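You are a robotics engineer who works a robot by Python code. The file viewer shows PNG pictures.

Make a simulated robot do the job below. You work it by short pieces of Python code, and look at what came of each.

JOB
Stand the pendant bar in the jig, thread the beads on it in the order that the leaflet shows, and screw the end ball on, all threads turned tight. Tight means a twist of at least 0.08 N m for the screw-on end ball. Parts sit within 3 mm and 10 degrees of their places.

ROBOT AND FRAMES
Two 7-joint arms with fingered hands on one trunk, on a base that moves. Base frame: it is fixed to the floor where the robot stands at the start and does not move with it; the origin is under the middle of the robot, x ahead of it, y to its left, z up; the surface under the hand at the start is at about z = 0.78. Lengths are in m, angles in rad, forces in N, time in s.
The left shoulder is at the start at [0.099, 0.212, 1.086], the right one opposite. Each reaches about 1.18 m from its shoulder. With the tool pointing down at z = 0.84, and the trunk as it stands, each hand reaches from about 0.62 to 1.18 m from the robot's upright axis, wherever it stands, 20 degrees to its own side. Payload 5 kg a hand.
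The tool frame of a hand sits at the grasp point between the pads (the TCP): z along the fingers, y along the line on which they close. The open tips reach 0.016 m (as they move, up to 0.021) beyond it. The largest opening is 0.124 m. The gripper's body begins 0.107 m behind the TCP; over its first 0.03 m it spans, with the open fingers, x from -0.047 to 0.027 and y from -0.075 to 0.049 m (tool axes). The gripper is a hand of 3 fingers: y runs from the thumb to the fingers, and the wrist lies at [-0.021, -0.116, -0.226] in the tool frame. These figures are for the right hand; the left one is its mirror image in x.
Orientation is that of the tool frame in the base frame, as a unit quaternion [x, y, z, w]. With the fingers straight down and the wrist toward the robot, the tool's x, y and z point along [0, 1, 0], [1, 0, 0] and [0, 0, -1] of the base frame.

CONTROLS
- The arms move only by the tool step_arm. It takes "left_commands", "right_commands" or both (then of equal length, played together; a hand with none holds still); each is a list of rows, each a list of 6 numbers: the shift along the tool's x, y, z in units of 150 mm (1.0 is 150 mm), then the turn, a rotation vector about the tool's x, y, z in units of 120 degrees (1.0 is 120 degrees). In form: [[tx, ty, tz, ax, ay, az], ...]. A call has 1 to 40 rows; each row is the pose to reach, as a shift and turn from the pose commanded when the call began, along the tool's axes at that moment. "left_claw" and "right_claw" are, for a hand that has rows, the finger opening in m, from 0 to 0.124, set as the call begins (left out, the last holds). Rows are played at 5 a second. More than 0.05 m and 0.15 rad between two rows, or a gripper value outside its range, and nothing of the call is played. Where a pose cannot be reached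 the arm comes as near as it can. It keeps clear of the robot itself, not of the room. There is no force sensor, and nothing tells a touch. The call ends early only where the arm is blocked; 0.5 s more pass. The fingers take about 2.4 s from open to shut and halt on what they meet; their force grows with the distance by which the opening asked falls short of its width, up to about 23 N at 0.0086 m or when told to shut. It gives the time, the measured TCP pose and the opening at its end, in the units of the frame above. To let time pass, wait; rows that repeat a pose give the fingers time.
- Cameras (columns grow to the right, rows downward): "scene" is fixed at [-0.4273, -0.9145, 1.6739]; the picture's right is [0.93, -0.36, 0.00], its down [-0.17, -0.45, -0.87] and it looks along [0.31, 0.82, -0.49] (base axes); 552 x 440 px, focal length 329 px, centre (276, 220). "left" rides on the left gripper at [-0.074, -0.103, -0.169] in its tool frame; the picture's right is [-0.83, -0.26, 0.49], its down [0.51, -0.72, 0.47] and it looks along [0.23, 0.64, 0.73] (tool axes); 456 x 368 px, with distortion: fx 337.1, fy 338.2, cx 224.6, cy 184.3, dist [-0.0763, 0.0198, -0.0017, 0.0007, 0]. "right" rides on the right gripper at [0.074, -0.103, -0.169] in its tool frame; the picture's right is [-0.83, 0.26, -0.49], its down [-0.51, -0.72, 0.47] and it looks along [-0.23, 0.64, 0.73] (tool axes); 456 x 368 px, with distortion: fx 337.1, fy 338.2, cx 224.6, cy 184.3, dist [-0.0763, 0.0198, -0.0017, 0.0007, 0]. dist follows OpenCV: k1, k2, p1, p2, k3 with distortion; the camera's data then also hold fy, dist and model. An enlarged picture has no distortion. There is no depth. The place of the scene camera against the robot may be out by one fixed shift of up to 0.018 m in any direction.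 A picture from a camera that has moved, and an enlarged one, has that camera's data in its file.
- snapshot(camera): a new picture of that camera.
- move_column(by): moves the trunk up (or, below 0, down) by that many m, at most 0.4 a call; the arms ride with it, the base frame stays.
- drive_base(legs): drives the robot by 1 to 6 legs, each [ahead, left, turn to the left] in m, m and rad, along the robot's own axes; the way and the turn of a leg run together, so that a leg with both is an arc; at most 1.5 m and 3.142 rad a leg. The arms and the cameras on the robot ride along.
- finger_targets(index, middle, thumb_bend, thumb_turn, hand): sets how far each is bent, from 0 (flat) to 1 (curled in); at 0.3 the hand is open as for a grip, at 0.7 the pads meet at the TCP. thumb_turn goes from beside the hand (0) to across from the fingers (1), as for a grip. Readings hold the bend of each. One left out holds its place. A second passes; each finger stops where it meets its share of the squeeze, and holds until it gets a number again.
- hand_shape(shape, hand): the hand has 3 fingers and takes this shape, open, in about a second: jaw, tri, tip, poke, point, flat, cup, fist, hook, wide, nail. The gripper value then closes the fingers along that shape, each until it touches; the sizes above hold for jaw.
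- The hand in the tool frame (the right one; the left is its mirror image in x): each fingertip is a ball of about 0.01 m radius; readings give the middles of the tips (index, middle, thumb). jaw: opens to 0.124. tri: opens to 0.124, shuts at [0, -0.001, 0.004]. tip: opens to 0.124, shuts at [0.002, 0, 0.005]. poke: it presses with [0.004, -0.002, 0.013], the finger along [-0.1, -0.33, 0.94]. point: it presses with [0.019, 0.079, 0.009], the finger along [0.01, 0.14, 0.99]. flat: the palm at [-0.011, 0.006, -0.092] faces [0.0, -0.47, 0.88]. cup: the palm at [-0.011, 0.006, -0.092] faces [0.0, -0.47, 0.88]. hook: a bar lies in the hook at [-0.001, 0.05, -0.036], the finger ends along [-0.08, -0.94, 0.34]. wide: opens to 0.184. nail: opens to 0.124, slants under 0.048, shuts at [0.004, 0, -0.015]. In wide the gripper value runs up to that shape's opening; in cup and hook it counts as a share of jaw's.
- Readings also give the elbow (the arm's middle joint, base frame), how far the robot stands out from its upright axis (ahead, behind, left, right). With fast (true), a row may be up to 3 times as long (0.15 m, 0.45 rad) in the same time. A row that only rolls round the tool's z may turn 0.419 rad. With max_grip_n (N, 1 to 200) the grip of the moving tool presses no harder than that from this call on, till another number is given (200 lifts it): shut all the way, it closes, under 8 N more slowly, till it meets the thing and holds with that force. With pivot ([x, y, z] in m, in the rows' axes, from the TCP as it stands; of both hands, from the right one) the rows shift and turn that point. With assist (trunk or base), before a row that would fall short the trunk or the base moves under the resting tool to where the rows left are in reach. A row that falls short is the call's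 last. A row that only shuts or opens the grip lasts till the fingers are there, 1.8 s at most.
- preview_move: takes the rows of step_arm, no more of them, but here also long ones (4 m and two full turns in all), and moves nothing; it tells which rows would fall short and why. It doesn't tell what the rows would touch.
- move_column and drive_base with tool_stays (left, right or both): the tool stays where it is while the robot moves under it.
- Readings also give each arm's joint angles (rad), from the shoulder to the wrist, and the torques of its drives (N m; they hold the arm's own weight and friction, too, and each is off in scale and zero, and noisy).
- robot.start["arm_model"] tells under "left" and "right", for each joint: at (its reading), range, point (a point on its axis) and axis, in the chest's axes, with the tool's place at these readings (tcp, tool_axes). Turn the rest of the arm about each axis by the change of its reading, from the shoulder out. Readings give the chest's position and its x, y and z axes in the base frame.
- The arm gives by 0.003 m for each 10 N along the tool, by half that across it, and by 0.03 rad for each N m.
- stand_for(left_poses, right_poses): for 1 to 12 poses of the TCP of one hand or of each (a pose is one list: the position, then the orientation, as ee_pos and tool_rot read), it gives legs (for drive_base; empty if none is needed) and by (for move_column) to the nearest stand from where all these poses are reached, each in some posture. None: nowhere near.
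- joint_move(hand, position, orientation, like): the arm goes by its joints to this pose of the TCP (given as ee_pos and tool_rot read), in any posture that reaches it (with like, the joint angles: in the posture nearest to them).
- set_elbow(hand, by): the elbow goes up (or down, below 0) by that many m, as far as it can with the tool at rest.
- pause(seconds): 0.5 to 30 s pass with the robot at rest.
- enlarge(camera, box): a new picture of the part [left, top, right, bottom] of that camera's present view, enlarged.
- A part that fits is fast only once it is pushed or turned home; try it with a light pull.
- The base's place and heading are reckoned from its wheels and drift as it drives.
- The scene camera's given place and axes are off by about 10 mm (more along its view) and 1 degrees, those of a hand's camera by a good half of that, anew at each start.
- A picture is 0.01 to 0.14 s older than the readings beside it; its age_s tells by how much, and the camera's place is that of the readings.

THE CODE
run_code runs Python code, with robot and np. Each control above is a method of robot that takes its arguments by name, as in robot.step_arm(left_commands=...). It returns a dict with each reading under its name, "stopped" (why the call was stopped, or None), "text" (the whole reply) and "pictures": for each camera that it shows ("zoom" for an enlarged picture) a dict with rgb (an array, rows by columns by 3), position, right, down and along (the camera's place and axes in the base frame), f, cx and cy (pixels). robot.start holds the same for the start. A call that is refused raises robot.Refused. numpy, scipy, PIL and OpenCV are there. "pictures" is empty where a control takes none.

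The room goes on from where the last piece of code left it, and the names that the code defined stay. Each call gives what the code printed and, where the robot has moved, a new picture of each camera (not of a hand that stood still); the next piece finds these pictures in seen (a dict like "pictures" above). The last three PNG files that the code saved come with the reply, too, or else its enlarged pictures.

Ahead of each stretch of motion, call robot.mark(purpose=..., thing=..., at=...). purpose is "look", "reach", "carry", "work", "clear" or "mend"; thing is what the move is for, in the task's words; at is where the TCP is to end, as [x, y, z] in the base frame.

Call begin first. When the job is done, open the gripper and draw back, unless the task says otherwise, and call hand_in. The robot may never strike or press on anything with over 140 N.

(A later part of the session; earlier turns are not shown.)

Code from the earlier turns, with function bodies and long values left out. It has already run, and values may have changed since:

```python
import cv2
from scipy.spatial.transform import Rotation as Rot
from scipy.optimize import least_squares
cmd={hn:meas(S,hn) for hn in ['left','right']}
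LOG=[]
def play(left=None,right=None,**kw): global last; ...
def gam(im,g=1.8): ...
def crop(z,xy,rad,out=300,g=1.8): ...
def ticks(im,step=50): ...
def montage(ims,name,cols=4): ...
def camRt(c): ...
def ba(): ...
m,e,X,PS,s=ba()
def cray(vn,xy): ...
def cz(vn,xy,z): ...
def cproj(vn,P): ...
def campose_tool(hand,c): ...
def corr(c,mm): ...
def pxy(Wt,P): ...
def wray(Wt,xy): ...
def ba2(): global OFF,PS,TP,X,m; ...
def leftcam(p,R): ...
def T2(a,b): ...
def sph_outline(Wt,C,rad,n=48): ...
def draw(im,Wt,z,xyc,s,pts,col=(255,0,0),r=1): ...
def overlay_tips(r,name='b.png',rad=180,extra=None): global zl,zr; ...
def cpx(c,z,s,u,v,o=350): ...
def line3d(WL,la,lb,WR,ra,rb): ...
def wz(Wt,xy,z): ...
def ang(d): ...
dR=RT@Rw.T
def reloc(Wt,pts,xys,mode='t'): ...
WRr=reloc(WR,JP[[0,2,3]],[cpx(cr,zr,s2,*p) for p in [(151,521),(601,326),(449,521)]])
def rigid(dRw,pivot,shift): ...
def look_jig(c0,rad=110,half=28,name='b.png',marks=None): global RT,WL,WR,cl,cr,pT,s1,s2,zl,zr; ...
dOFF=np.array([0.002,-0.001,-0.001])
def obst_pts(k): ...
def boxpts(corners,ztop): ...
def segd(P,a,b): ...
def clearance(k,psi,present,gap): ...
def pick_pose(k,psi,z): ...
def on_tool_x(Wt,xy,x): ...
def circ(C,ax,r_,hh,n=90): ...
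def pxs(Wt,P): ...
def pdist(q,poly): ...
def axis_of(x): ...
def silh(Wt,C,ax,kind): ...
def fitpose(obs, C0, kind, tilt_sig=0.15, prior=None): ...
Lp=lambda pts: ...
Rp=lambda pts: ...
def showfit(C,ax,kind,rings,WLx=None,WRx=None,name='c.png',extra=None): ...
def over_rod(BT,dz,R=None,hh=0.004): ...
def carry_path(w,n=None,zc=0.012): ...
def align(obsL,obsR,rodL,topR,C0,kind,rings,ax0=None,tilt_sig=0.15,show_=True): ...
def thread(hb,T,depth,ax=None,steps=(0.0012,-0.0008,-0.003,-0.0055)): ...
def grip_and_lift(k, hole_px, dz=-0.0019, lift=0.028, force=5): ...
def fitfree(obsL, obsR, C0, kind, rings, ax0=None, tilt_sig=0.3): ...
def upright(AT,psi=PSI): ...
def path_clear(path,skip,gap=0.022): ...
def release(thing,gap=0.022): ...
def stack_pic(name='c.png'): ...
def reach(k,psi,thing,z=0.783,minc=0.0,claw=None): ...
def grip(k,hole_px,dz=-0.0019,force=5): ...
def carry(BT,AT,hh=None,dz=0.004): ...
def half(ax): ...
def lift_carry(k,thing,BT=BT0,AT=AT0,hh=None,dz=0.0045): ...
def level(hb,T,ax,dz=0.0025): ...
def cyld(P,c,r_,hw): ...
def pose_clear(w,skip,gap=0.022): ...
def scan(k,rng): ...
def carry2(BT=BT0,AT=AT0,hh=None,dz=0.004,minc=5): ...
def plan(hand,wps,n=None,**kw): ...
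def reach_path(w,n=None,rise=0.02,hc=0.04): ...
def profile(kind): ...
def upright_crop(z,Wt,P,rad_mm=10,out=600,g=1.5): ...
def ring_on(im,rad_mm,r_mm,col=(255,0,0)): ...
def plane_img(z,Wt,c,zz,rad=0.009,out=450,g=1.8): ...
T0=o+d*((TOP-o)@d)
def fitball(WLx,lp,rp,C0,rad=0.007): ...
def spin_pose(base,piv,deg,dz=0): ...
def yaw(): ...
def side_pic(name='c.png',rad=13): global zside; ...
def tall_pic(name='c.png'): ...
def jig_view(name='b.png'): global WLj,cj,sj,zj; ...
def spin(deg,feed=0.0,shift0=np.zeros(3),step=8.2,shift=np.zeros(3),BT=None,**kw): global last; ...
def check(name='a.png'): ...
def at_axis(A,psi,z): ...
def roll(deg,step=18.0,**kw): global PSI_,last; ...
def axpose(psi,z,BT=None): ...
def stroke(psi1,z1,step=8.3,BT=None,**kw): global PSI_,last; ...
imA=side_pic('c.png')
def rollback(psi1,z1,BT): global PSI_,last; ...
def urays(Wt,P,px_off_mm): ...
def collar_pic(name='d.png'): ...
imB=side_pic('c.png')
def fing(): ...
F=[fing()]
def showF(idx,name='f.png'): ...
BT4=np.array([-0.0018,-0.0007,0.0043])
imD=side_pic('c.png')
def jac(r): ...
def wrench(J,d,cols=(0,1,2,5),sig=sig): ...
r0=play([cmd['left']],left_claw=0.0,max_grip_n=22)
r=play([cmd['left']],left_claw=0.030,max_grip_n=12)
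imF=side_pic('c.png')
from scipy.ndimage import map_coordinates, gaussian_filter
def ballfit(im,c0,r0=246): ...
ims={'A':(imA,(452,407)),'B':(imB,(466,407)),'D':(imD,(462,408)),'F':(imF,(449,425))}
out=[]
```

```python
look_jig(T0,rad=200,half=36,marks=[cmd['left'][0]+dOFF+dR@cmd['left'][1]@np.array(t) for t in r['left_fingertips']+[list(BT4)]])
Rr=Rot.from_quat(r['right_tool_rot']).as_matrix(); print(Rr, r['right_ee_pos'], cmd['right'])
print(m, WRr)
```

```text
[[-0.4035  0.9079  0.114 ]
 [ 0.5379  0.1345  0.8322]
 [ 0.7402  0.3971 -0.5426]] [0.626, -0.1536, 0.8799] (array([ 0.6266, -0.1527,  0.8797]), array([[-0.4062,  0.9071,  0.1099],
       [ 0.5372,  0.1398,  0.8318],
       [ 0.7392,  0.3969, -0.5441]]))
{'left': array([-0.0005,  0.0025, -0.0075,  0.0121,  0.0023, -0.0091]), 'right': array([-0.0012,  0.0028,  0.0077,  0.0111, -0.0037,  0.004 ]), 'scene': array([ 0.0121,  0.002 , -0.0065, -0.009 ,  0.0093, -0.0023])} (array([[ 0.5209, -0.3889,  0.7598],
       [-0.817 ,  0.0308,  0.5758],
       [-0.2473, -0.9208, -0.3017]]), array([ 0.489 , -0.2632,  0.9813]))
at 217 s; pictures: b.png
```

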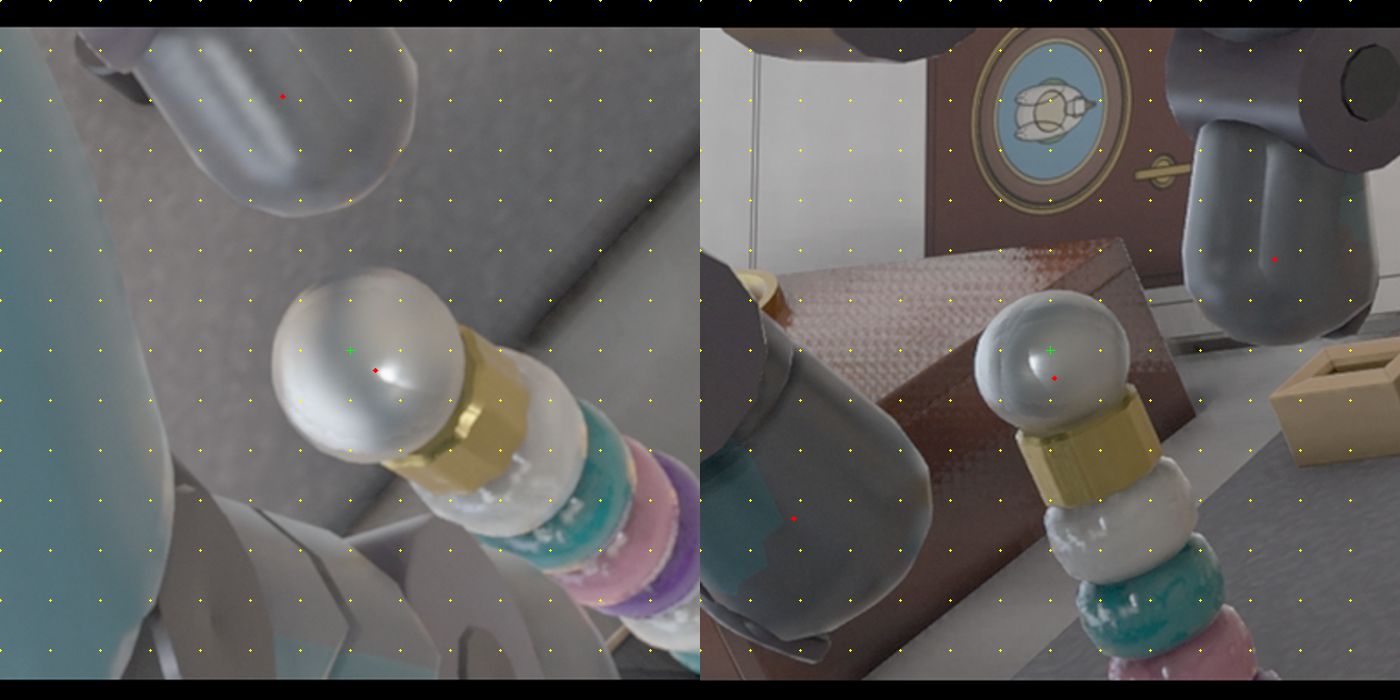

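```python
robot.mark(purpose='work',thing='screw-on end ball',at=[float(v) for v in axpose(-65,0.8922,BT4)[0]+dOFF])
pose=axpose(-2,0.8928,BT4)
r=play([pose],left_claw=0.020,max_grip_n=10)
r=play([pose],left_claw=0.0,max_grip_n=10); print(r['left_joint torques'])
F.append(fing())
t_=np.array(r['left_fingertips'])
if t_[0,1]>0.011 and t_[2,1]<-0.012:
    r=stroke(-65,0.8918,BT=BT4,step=7)
F.append(fing()); showF([-2,-1]); collar_pic()
```

```text
t 217.9 stopped None left pos [0.619  0.0073 0.8919] err mm [ 3.2 -0.3 -0.9] rot err deg [0.33 0.16 0.22] gap 0.0211 elbow [0.4895, 0.4672, 1.201]
   q [2.485, 0.632, -1.801, 2.297, 1.056, -1.433, 1.703] tips [[-0.0019, 0.0172, 0.004], [0.0135, -0.0043, -0.0577], [0.0002, -0.0179, 0.0029]]
t 219.2 stopped None left pos [0.6166 0.0067 0.8952] err mm [ 0.8 -0.9  2.4] rot err deg [0.24 0.08 0.22] gap 0.0115 elbow [0.4906, 0.4676, 1.1975]
   q [2.489, 0.634, -1.798, 2.297, 1.059, -1.433, 1.702] tips [[-0.0045, 0.009, 0.0041], [0.0129, -0.0044, -0.0628], [-0.0003, -0.0113, 0.0015]]
[32.79, -2.7, 13.85, -0.94, -1.18, 0.07, 0.32]
at 219 s; pictures: scene, left, f.png, d.png
```

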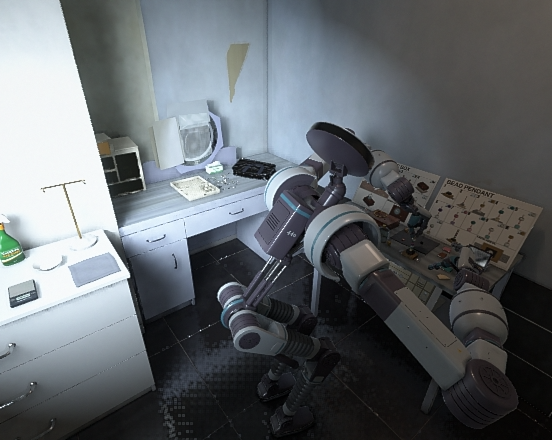

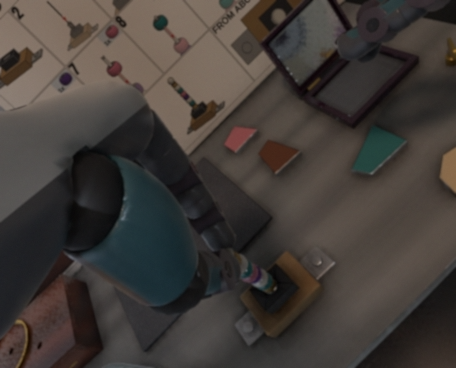

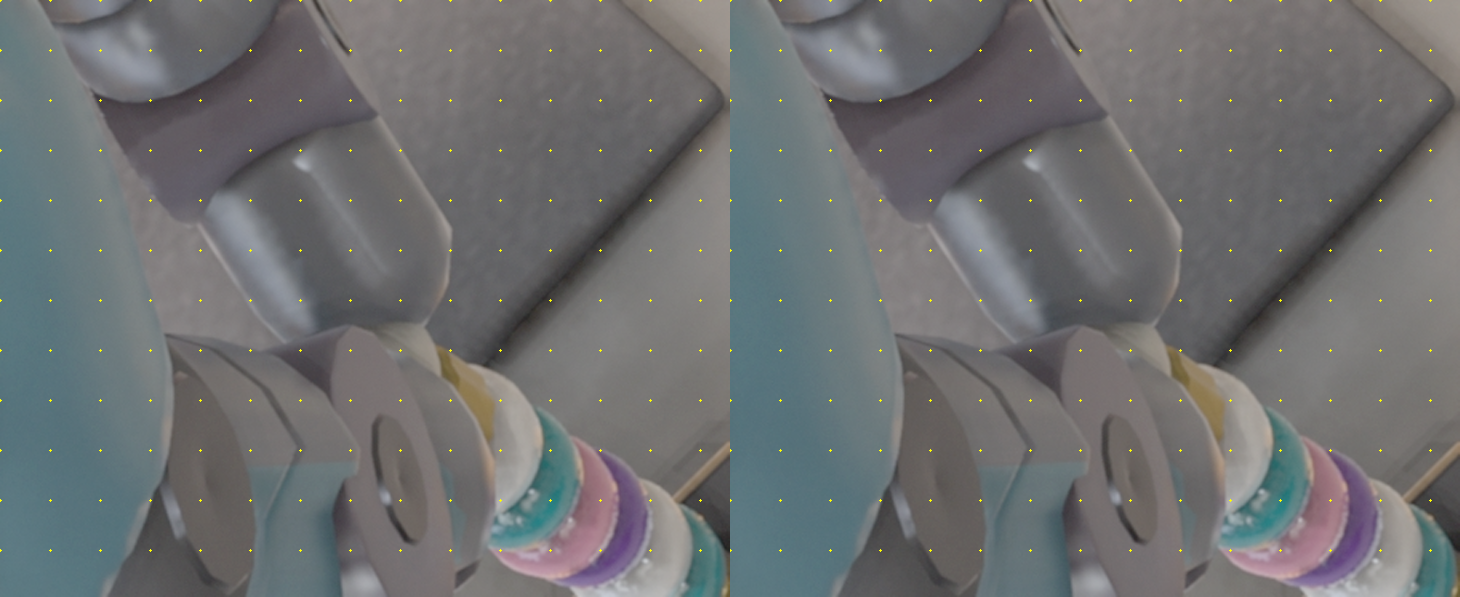

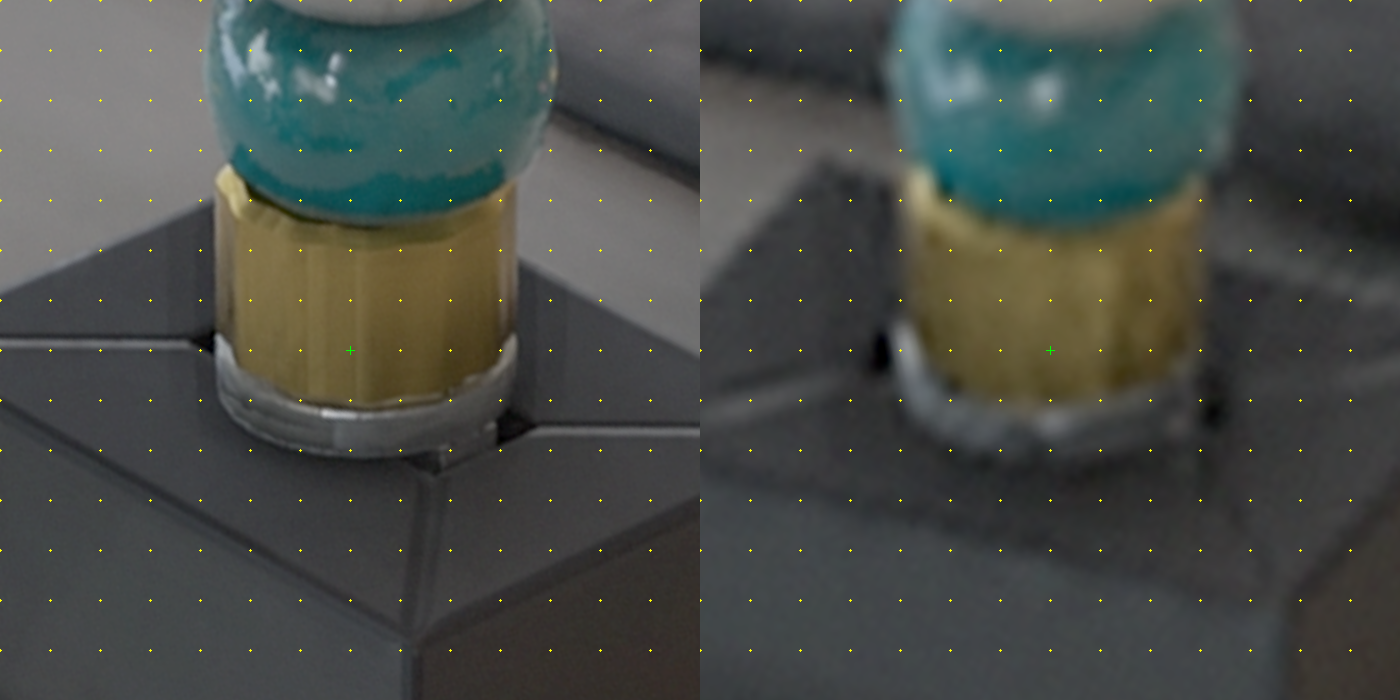

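```python
side_pic('c.png',rad=18); check('a.png')
print(r['text'])
```

```text
clock: 219.2
left_ee_pos: [0.6166, 0.0067, 0.8952]
left_tool_rot: [0.718, 0.696, 0.001, -0.002]
left_finger_gap: 0.0115
left_shape: tip
left_bend: [0.7, 0.96, 0.67, 1.0]
left_fingertips: [[-0.0045, 0.009, 0.0041], [0.0129, -0.0044, -0.0628], [-0.0003, -0.0113, 0.0015]]
left_joint angles: [2.489, 0.634, -1.798, 2.297, 1.059, -1.433, 1.702]
left_joint torques: [32.79, -2.7, 13.85, -0.94, -1.18, 0.07, 0.32]
left_elbow: [0.4906, 0.4676, 1.1975]
right_ee_pos: [0.6256, -0.1536, 0.88]
right_tool_rot: [0.5, 0.722, 0.426, -0.217]
right_finger_gap: 0.1237
right_shape: jaw
right_bend: [0.3, 0.3, 0.3, 0.97]
right_fingertips: [[0.0091, 0.0708, 0.0043], [-0.0157, 0.0715, 0.0053], [-0.0004, -0.0713, 0.0024]]
right_joint angles: [0.965, 1.29, -0.588, 2.253, -1.646, 0.19, -2.569]
right_joint torques: [18.95, 19.69, 13.62, 5.91, -0.22, -1.35, -0.24]
right_elbow: [0.1766, -0.6695, 0.9581]
left joints allow a turn about the tool's z of: [4.363, -1.396]
trunk travel left (down, up): [-0.276, 0.287]
robot x, y, heading: [-0.002, 0.0005, 0.002]
stands out: [0.72, 0.297, 0.549, 0.757]
chest position: [0.0816, -0.0016, 1.1016]
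chest axes: [[0.8099, 0.0, -0.5866], [0.0, 1.0, 0.0001], [0.5866, -0.0001, 0.8099]]
at 219 s; pictures: c.png, a.png
```

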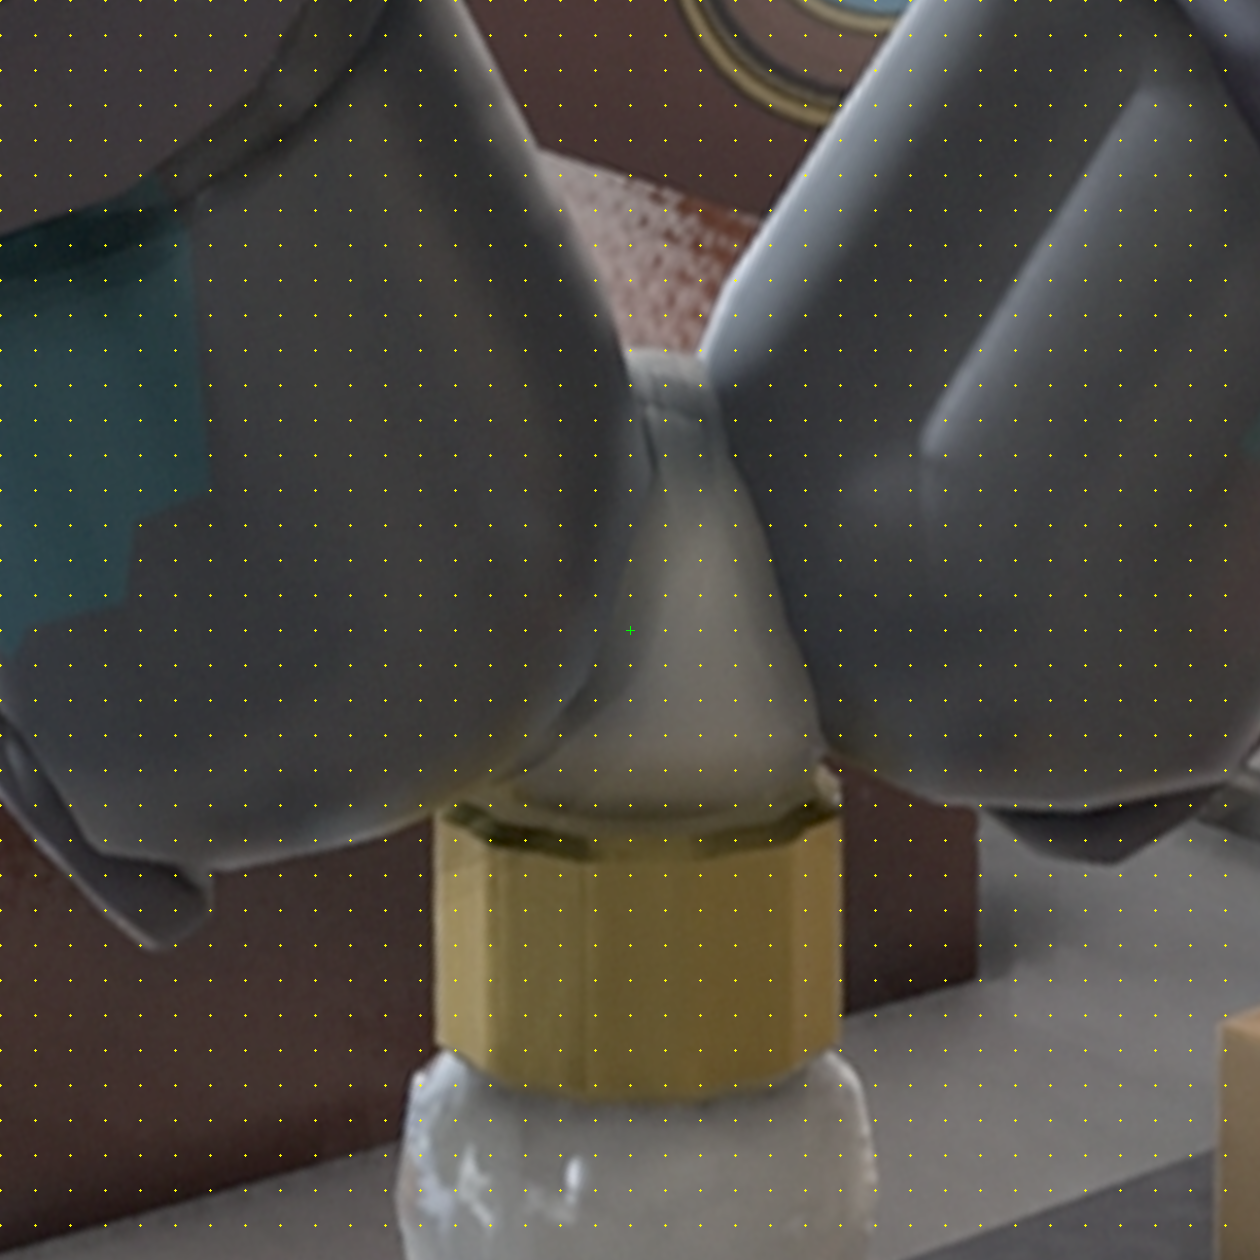

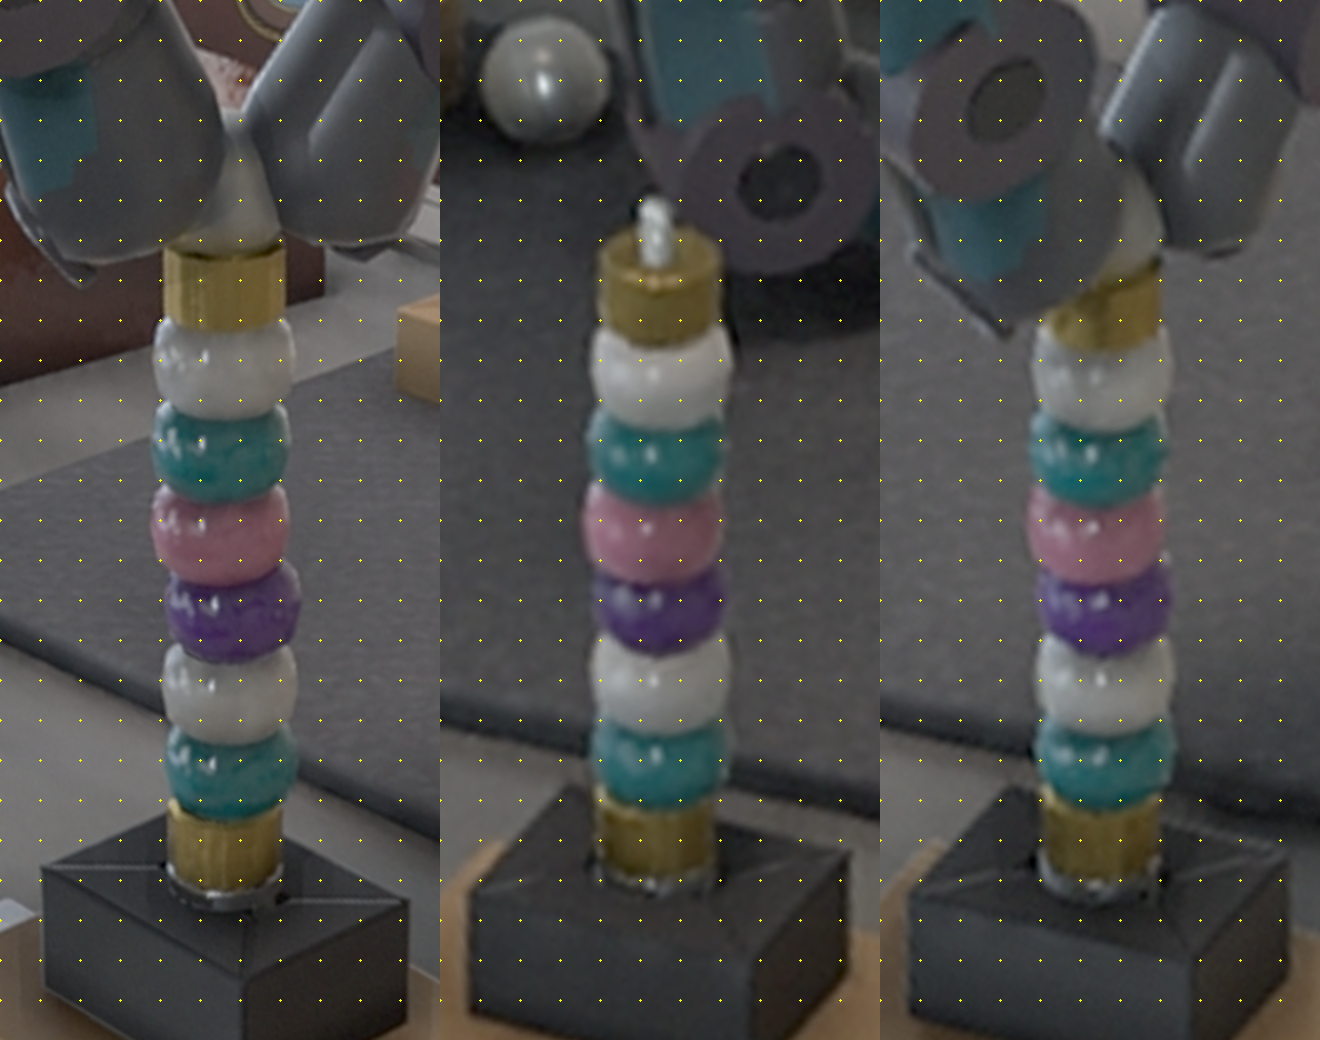

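```python
for r_ in LOG:
    if 'left_fingertips' in r_:
        t=np.array(r_['left_fingertips'])
        if t[0,1]-t[2,1]<0.040: print(r_['clock'],r_['left_shape'],'gap',r_['left_finger_gap'],'sep',round((t[0,1]-t[2,1])*1000,1),'dx',round((t[0,0]-t[2,0])*1000,1),'z',t[0,2],t[2,2],'tcp',r_['left_ee_pos'])
print(robot.start['text'][:1500])
```

```text
8.6 tip gap 0.0138 sep 32.7 dx -3.1 z 0.0058 0.0027 tcp [0.749, 0.1728, 0.8649]
9.7 tip gap 0.0003 sep 13.1 dx -4.0 z 0.0039 0.0033 tcp [0.7491, 0.1728, 0.8648]
13.8 tri gap 0.0129 sep 26.1 dx -11.0 z 0.0041 0.0017 tcp [0.7491, 0.1728, 0.8648]
17.5 tip gap 0.0077 sep 27.9 dx -3.1 z 0.0045 0.0041 tcp [0.7484, 0.1755, 0.8654]
18.4 tip gap 0.0 sep 17.3 dx -4.5 z 0.0049 0.0039 tcp [0.7485, 0.1754, 0.8655]
19.9 tip gap 0.0 sep 17.3 dx -4.5 z 0.0049 0.0039 tcp [0.7484, 0.1759, 0.906]
22.7 tip gap 0.0 sep 18.2 dx -4.6 z 0.0055 0.0039 tcp [0.6234, 0.0011, 0.897]
23.6 tip gap 0.0 sep 18.2 dx -4.6 z 0.0055 0.0039 tcp [0.6199, 0.0058, 0.8928]
25.1 tip gap 0.0 sep 18.2 dx -4.6 z 0.0055 0.0039 tcp [0.6201, 0.0063, 0.8813]
26.0 tip gap 0.0 sep 18.2 dx -4.6 z 0.0055 0.0039 tcp [0.6195, 0.0072, 0.877]
33.4 nail gap 0.0052 sep 25.2 dx -2.8 z -0.0139 -0.0171 tcp [0.6947, 0.0601, 0.7829]
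34.6 nail gap 0.0044 sep 24.7 dx -3.6 z -0.0146 -0.0157 tcp [0.6953, 0.0593, 0.8097]
37.0 nail gap 0.0044 sep 24.7 dx -3.6 z -0.0146 -0.0157 tcp [0.6215, 0.0098, 0.8892]
38.3 nail gap 0.0044 sep 24.7 dx -3.6 z -0.0146 -0.0157 tcp [0.6212, 0.0107, 0.8781]
43.9 nail gap 0.0085 sep 28.6 dx -3.3 z -0.0141 -0.0161 tcp [0.8051, 0.0456, 0.7815]
45.1 nail gap 0.0061 sep 28.0 dx -2.4 z -0.0144 -0.0166 tcp [0.8064, 0.0476, 0.8089]
47.5 nail gap 0.0043 sep 27.6 dx -3.8 z -0.0136 -0.0161 tcp [0.6175, 0.009, 0.8881]
48.8 nail gap 0.0043 sep 27.6 dx -3.8 z -0.0136 -0.0161 tcp [0.6193, 0.0095, 0.8758]
55.0 nail gap 0.0064 sep 27.0 dx -3.0 z -0.0143 -0.0179 tcp [0.7078, 0.1615, 0.7814]
56.3 nail gap 0.006 sep 27.4 dx -3.0 z -0.0143 -0.0172 tcp [0.7051, 0.1608, 0.8085]
58.8 nail gap 0.006 sep 27.4 dx -3.0 z -0.0143 -0.0172 tcp [0.6225, 0.0081, 0.888]
60.4 nail gap 0.006 sep 27.4 dx -3.0 z -0.0143 -0.0172 tcp [0.62, 0.0098, 0.8758]
66.3 nail gap 0.0049 sep 27.8 dx -2.2 z -0.0138 -0.0158 tcp [0.7092, 0.1106, 0.7826]
69.2 nail gap 0.0038 sep 25.8 dx -3.5 z -0.0138 -0.0162 tcp [0.6192, 0.0104, 0.8891]
70.6 nail gap 0.0038 sep 25.8 dx -3.5 z -0.0138 -0.0162 tcp [0.62, 0.0108, 0.8904]
72.0 nail gap 0.0038 sep 26.5 dx -2.8 z -0.0145 -0.0157 tcp [0.6207, 0.0126, 0.8771]
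77.7 nail gap 0.0076 sep 28.6 dx -2.8 z -0.015 -0.0175 tcp [0.7155, 0.0346, 0.7805]
78.9 nail gap 0.0073 sep 28.6 dx -2.8 z -0.015 -0.0175 tcp [0.7132, 0.0364, 0.8082]
81.1 nail gap 0.0072 sep 28.6 dx -2.8 z -0.015 -0.0175 tcp [0.6186, 0.0092, 0.8867]
82.4 nail gap 0.0072 sep 27.7 dx -2.5 z -0.015 -0.0161 tcp [0.622, 0.008, 0.8752]
90.4 nail gap 0.0063 sep 28.1 dx -3.0 z -0.0148 -0.0162 tcp [0.652, 0.1596, 0.7801]
91.7 nail gap 0.0061 sep 28.1 dx -4.2 z -0.0137 -0.0164 tcp [0.6522, 0.1599, 0.8074]
95.6 nail gap 0.0061 sep 28.1 dx -4.2 z -0.0137 -0.0164 tcp [0.6213, 0.0093, 0.8876]
97.0 nail gap 0.0061 sep 28.1 dx -4.2 z -0.0137 -0.0164 tcp [0.62, 0.0112, 0.8753]
105.5 nail gap 0.0053 sep 28.2 dx -4.9 z -0.0142 -0.0165 tcp [0.7671, 0.143, 0.7813]
106.7 nail gap 0.0048 sep 28.2 dx -4.9 z -0.0142 -0.0165 tcp [0.7673, 0.1437, 0.807]
111.3 nail gap 0.0053 sep 27.7 dx -2.7 z -0.0142 -0.0162 tcp [0.6203, 0.0099, 0.8878]
112.7 nail gap 0.0053 sep 27.7 dx -2.7 z -0.0142 -0.0162 tcp [0.6201, 0.0104, 0.8777]
118.6 nail gap 0.007 sep 27.4 dx -2.5 z -0.0152 -0.0172 tcp [0.7764, 0.04, 0.782]
119.8 nail gap 0.0036 sep 25.7 dx -2.2 z -0.0136 -0.0172 tcp [0.7762, 0.0409, 0.8071]
122.4 nail gap 0.0031 sep 27.0 dx -3.1 z -0.0136 -0.0165 tcp [0.62, 0.0111, 0.8897]
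123.8 nail gap 0.0031 sep 27.0 dx -3.1 z -0.0136 -0.0165 tcp [0.6208, 0.0098, 0.877]
135.7 nail gap 0.0068 sep 28.0 dx -3.6 z -0.0142 -0.0175 tcp [0.759, 0.1545, 0.7818]
137.0 nail gap 0.0061 sep 27.3 dx -4.0 z -0.014 -0.0175 tcp [0.7607, 0.1549, 0.8076]
140.3 nail gap 0.0061 sep 27.3 dx -4.0 z -0.014 -0.0175 tcp [0.62, 0.011, 0.8897]
141.0 nail gap 0.0061 sep 27.3 dx -4.0 z -0.014 -0.0175 tcp [0.6213, 0.0082, 0.887]
142.2 nail gap 0.0061 sep 27.3 dx -4.0 z -0.014 -0.0175 tcp [0.6201, 0.0083, 0.8819]
149.3 nail gap 0.0077 sep 29.4 dx -3.4 z -0.0135 -0.0155 tcp [0.6149, 0.0042, 0.8799]
156.0 nail gap 0.0076 sep 28.2 dx -3.2 z -0.015 -0.0172 tcp [0.6142, 0.0076, 0.8769]
174.3 tri gap 0.0023 sep 22.0 dx -12.3 z 0.0056 0.0028 tcp [0.6149, 0.0037, 0.8926]
190.0 tri gap 0.0024 sep 20.0 dx -12.1 z 0.0043 0.0033 tcp [0.615, 0.0028, 0.8929]
194.4 tri gap 0.0 sep 0.6 dx -13.0 z 0.0027 -0.0006 tcp [0.605, 0.0107, 0.8921]
196.0 tri gap 0.0 sep 0.1 dx -13.0 z 0.0024 -0.0006 tcp [0.5949, 0.0163, 0.9247]
202.1 tip gap 0.0108 sep 28.5 dx -2.6 z 0.0044 0.0033 tcp [0.6149, 0.0058, 0.8925]
213.8 tip gap 0.0052 sep 3.5 dx -16.0 z 0.0017 -0.0008 tcp [0.6171, 0.0063, 0.8949]
217.9 tip gap 0.0211 sep 35.1 dx -2.1 z 0.004 0.0029 tcp [0.619, 0.0073, 0.8919]
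219.2 tip gap 0.0115 sep 20.3 dx -4.2 z 0.0041 0.0015 tcp [0.6166, 0.0067, 0.8952]
clock: 0.0
left_ee_pos: [0.5504, 0.3825, 1.0928]
left_tool_rot: [0.707, 0.707, -0.001, 0.0]
left_finger_gap: 0.1236
left_shape: jaw
left_bend: [0.3, 0.3, 0.3, 0.97]
left_fingertips: [[-0.0086, 0.071, 0.0044], [0.0156, 0.0715, 0.0041], [0.0004, -0.0717, 0.0018]]
left_joint angles: [1.538, 1.281, -0.159, 2.279, 1.426, -1.836, 0.75]
left_joint torques: [19.2, 16.57, 11.21, -2.24, -0.85, 1.16, 0.21]
left_elbow: [0.2313, 0.6703, 1.0257]
right_ee_pos: [0.7378, -0.2404, 1.0477]
right_tool_rot: [0.707, 0.707, 0.0, 0.0]
right_finger_gap: 0.1238
right_shape: jaw
right_bend: [0.3, 0.3, 0.3, 0.97]
right_fingertips: [[0.0091, 0.0708, 0.0043], [-0.0157, 0.0715, 0.0053], [-0.0004, -0.0713, 0.0024]]
right_joint angles: [1.939, 0.892, -0.796, 2.0, -2.053, 1.772, -2.299]
right_joint torques: [34.43, -0.24, 13.08, 0.1, -1.24, -0.41, -0.14]
right_elbow: [0.4156, -0.5697, 1.0266]
trunk travel left (down, up): [-0.275, 0.288]
robot x, y, heading: [-0.002, 0.0005, 0.002]
stands out: [0.834, 0.297, 0.762, 0.663]
chest position: [0.0826, -0.0003, 1.0975]
chest axes: [[0.8074, 0.0, -0.59], [0.0, 1.0, 0.0], [0.59, 0.0, 0.8074]]
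at 219 s; pictures: none, as the robot has not moved
```

```python
robot.mark(purpose='work',thing='screw-on end ball',at=[float(v) for v in cmd['left'][0]+dOFF])
r=play([cmd['left']],left_claw=0.026,max_grip_n=3); print(r['left_bend'],r['left_joint torques'])
i1=side_pic('c.png',rad=18).copy()
r=play([cmd['left']],left_claw=0.0,max_grip_n=3); print(r['left_bend'],r['left_joint torques'])
i2=side_pic('c.png',rad=18).copy()
montage([cv2.resize(i1,None,fx=.6,fy=.6),cv2.resize(i2,None,fx=.6,fy=.6)],'g.png',2); collar_pic()
```

```text
t 220.7 stopped None left pos [0.6171 0.0075 0.8919] err mm [ 1.3 -0.1 -0.9] rot err deg [0.33 0.16 0.22] gap 0.0244 elbow [0.4907, 0.4644, 1.1973]
   q [2.485, 0.634, -1.801, 2.297, 1.056, -1.433, 1.702] tips [[-0.0019, 0.0225, 0.0052], [0.0128, -0.0052, -0.057], [-0.0002, -0.0231, 0.0024]]
[0.61, 0.93, 0.62, 1.0] [36.03, -2.4, 15.41, -1.02, -1.16, 0.03, 0.3]
t 222.0 stopped None left pos [0.6172 0.0076 0.8917] err mm [ 1.4 -0.  -1.1] rot err deg [0.33 0.16 0.22] gap 0.009 elbow [0.4907, 0.4644, 1.1973]
   q [2.485, 0.634, -1.801, 2.297, 1.056, -1.433, 1.702] tips [[-0.003, 0.0134, 0.0042], [0.0135, -0.005, -0.0607], [0.0004, -0.0179, 0.0037]]
[0.67, 0.95, 0.66, 1.0] [35.27, -2.9, 15.41, -2.34, -1.43, 0.14, 0.28]
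at 222 s; pictures: scene, c.png, g.png, d.png
```

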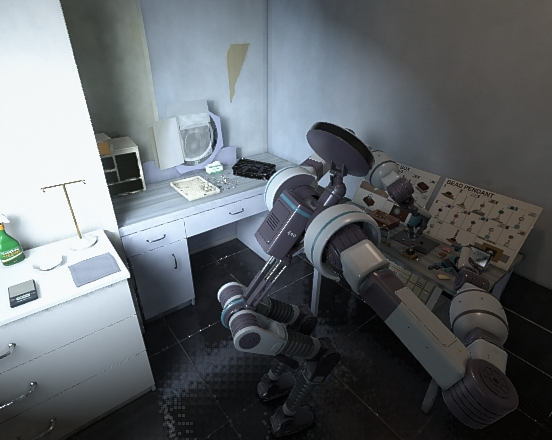

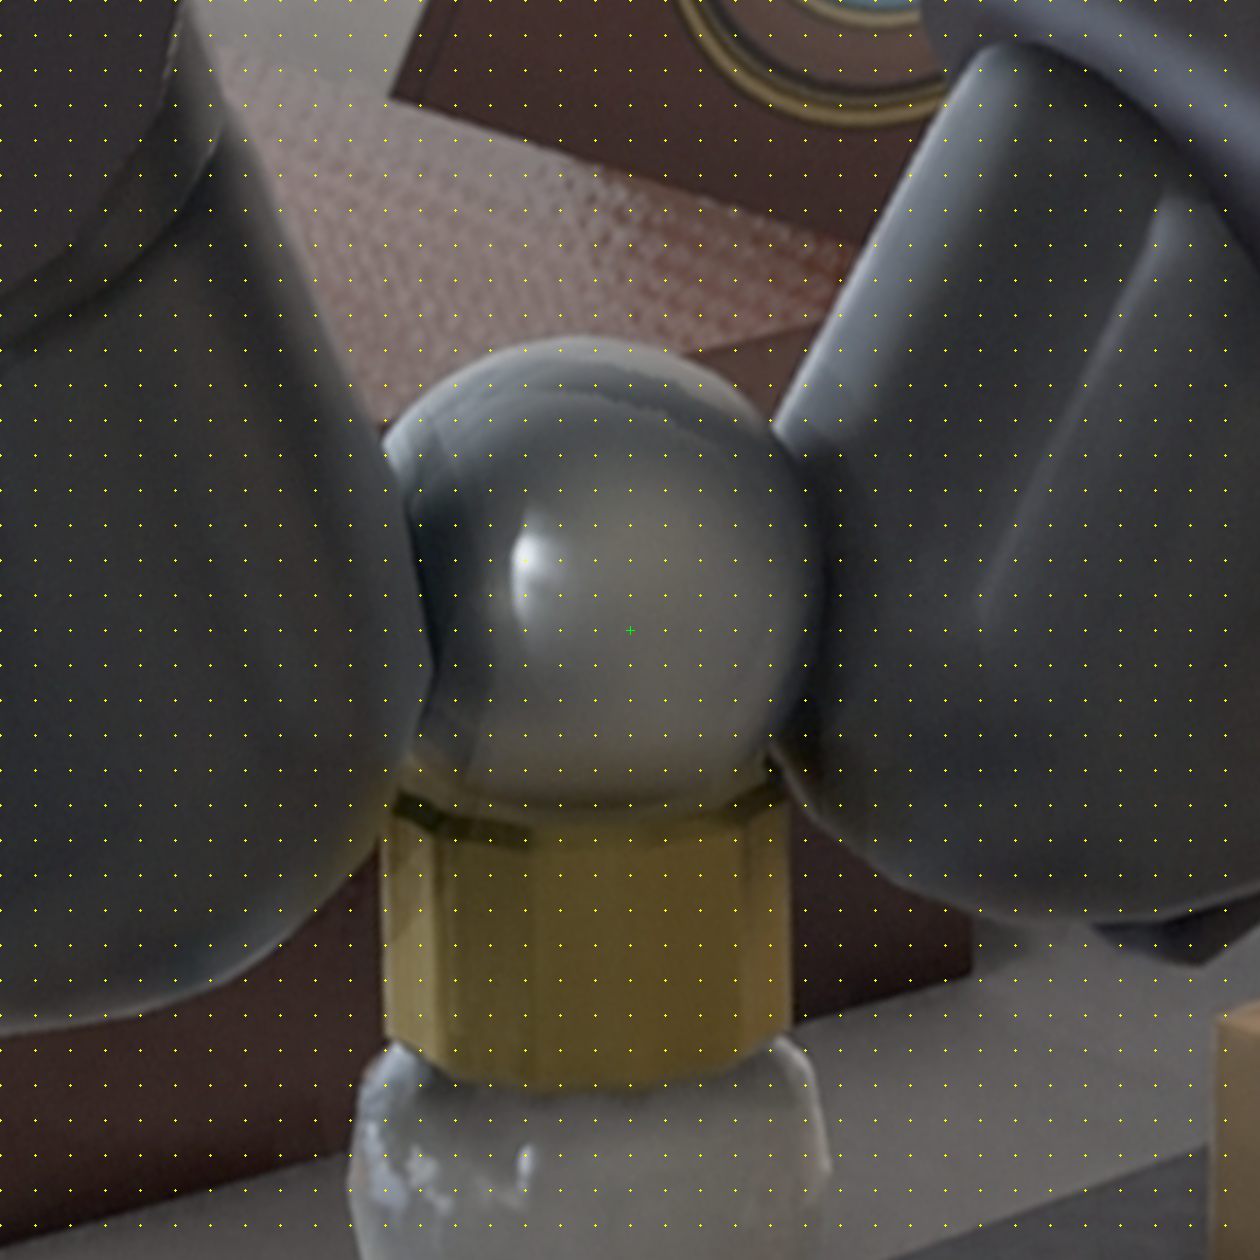

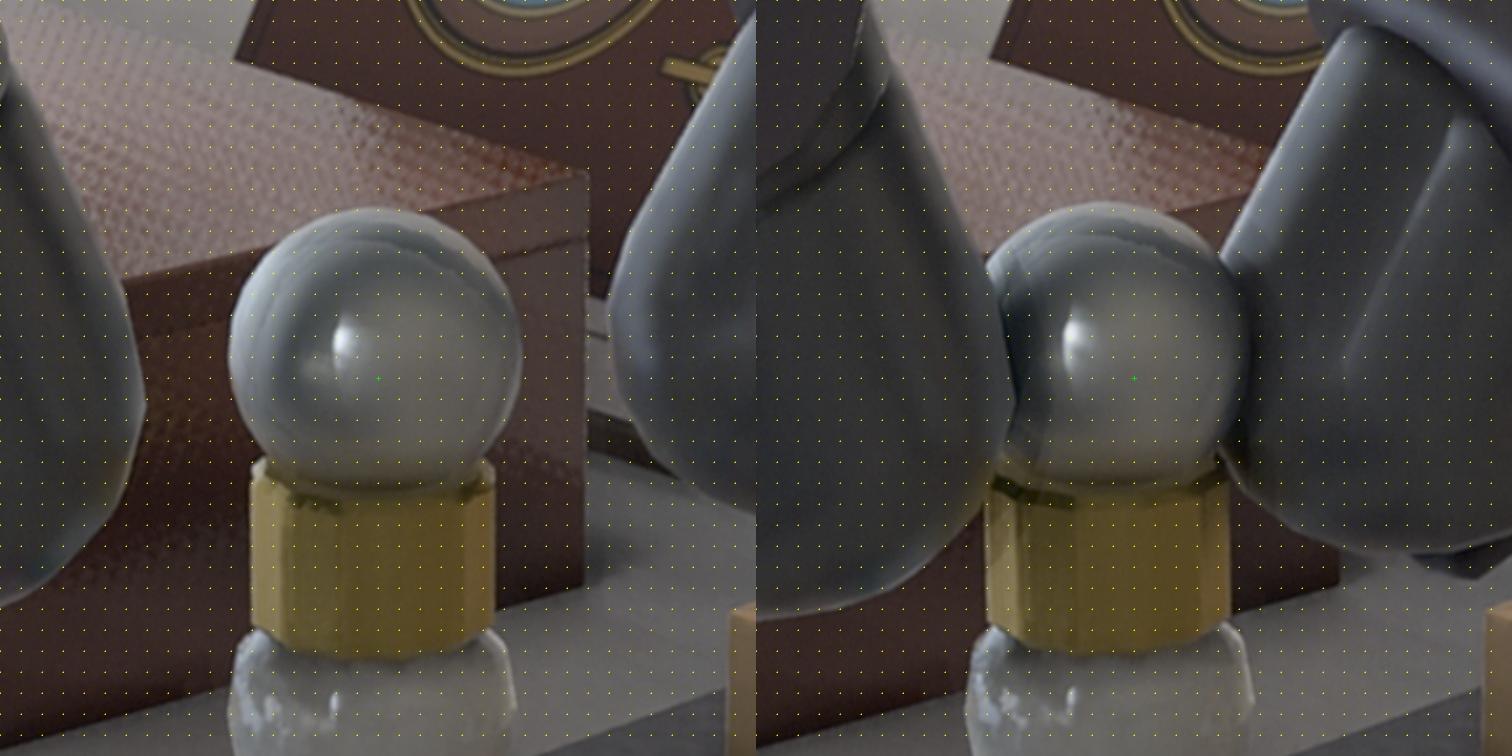

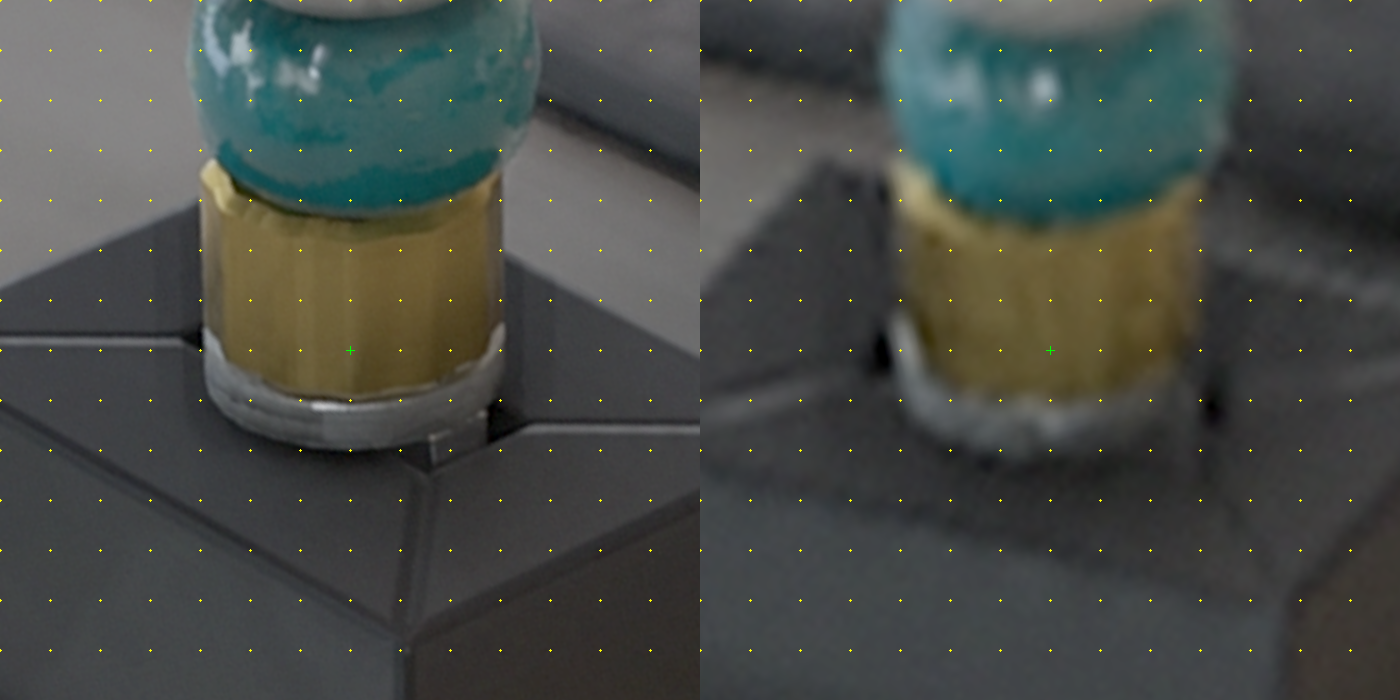

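```python
F.append(fing())
robot.mark(purpose='work',thing='screw-on end ball',at=[float(v) for v in axpose(-40,0.8924,BT4)[0]+dOFF])
r=stroke(-40,0.8924,BT=BT4,step=7,left_claw=0.0,max_grip_n=7)
F.append(fing()); showF([-2,-1]); side_pic('c.png',rad=16); collar_pic()
```

```text
t 224.1 stopped None left pos [0.6173 0.0061 0.8917] err mm [ 0.4 -1.2 -0.7] rot err deg [ 0.15 -0.31 -0.1 ] gap 0.0002 elbow [0.449, 0.5275, 1.179]
   q [2.487, 0.787, -1.806, 2.26, 1.192, -0.979, 0.932] tips [[-0.0042, 0.0038, 0.0038], [0.0127, -0.0033, -0.0617], [-0.0005, -0.0083, 0.0029]]
   torques [34.71, -3.79, 15.8, -1.7, -1.06, 0.56, 0.27] psi -40
at 225 s; pictures: scene, left, f.png, c.png, d.png
```

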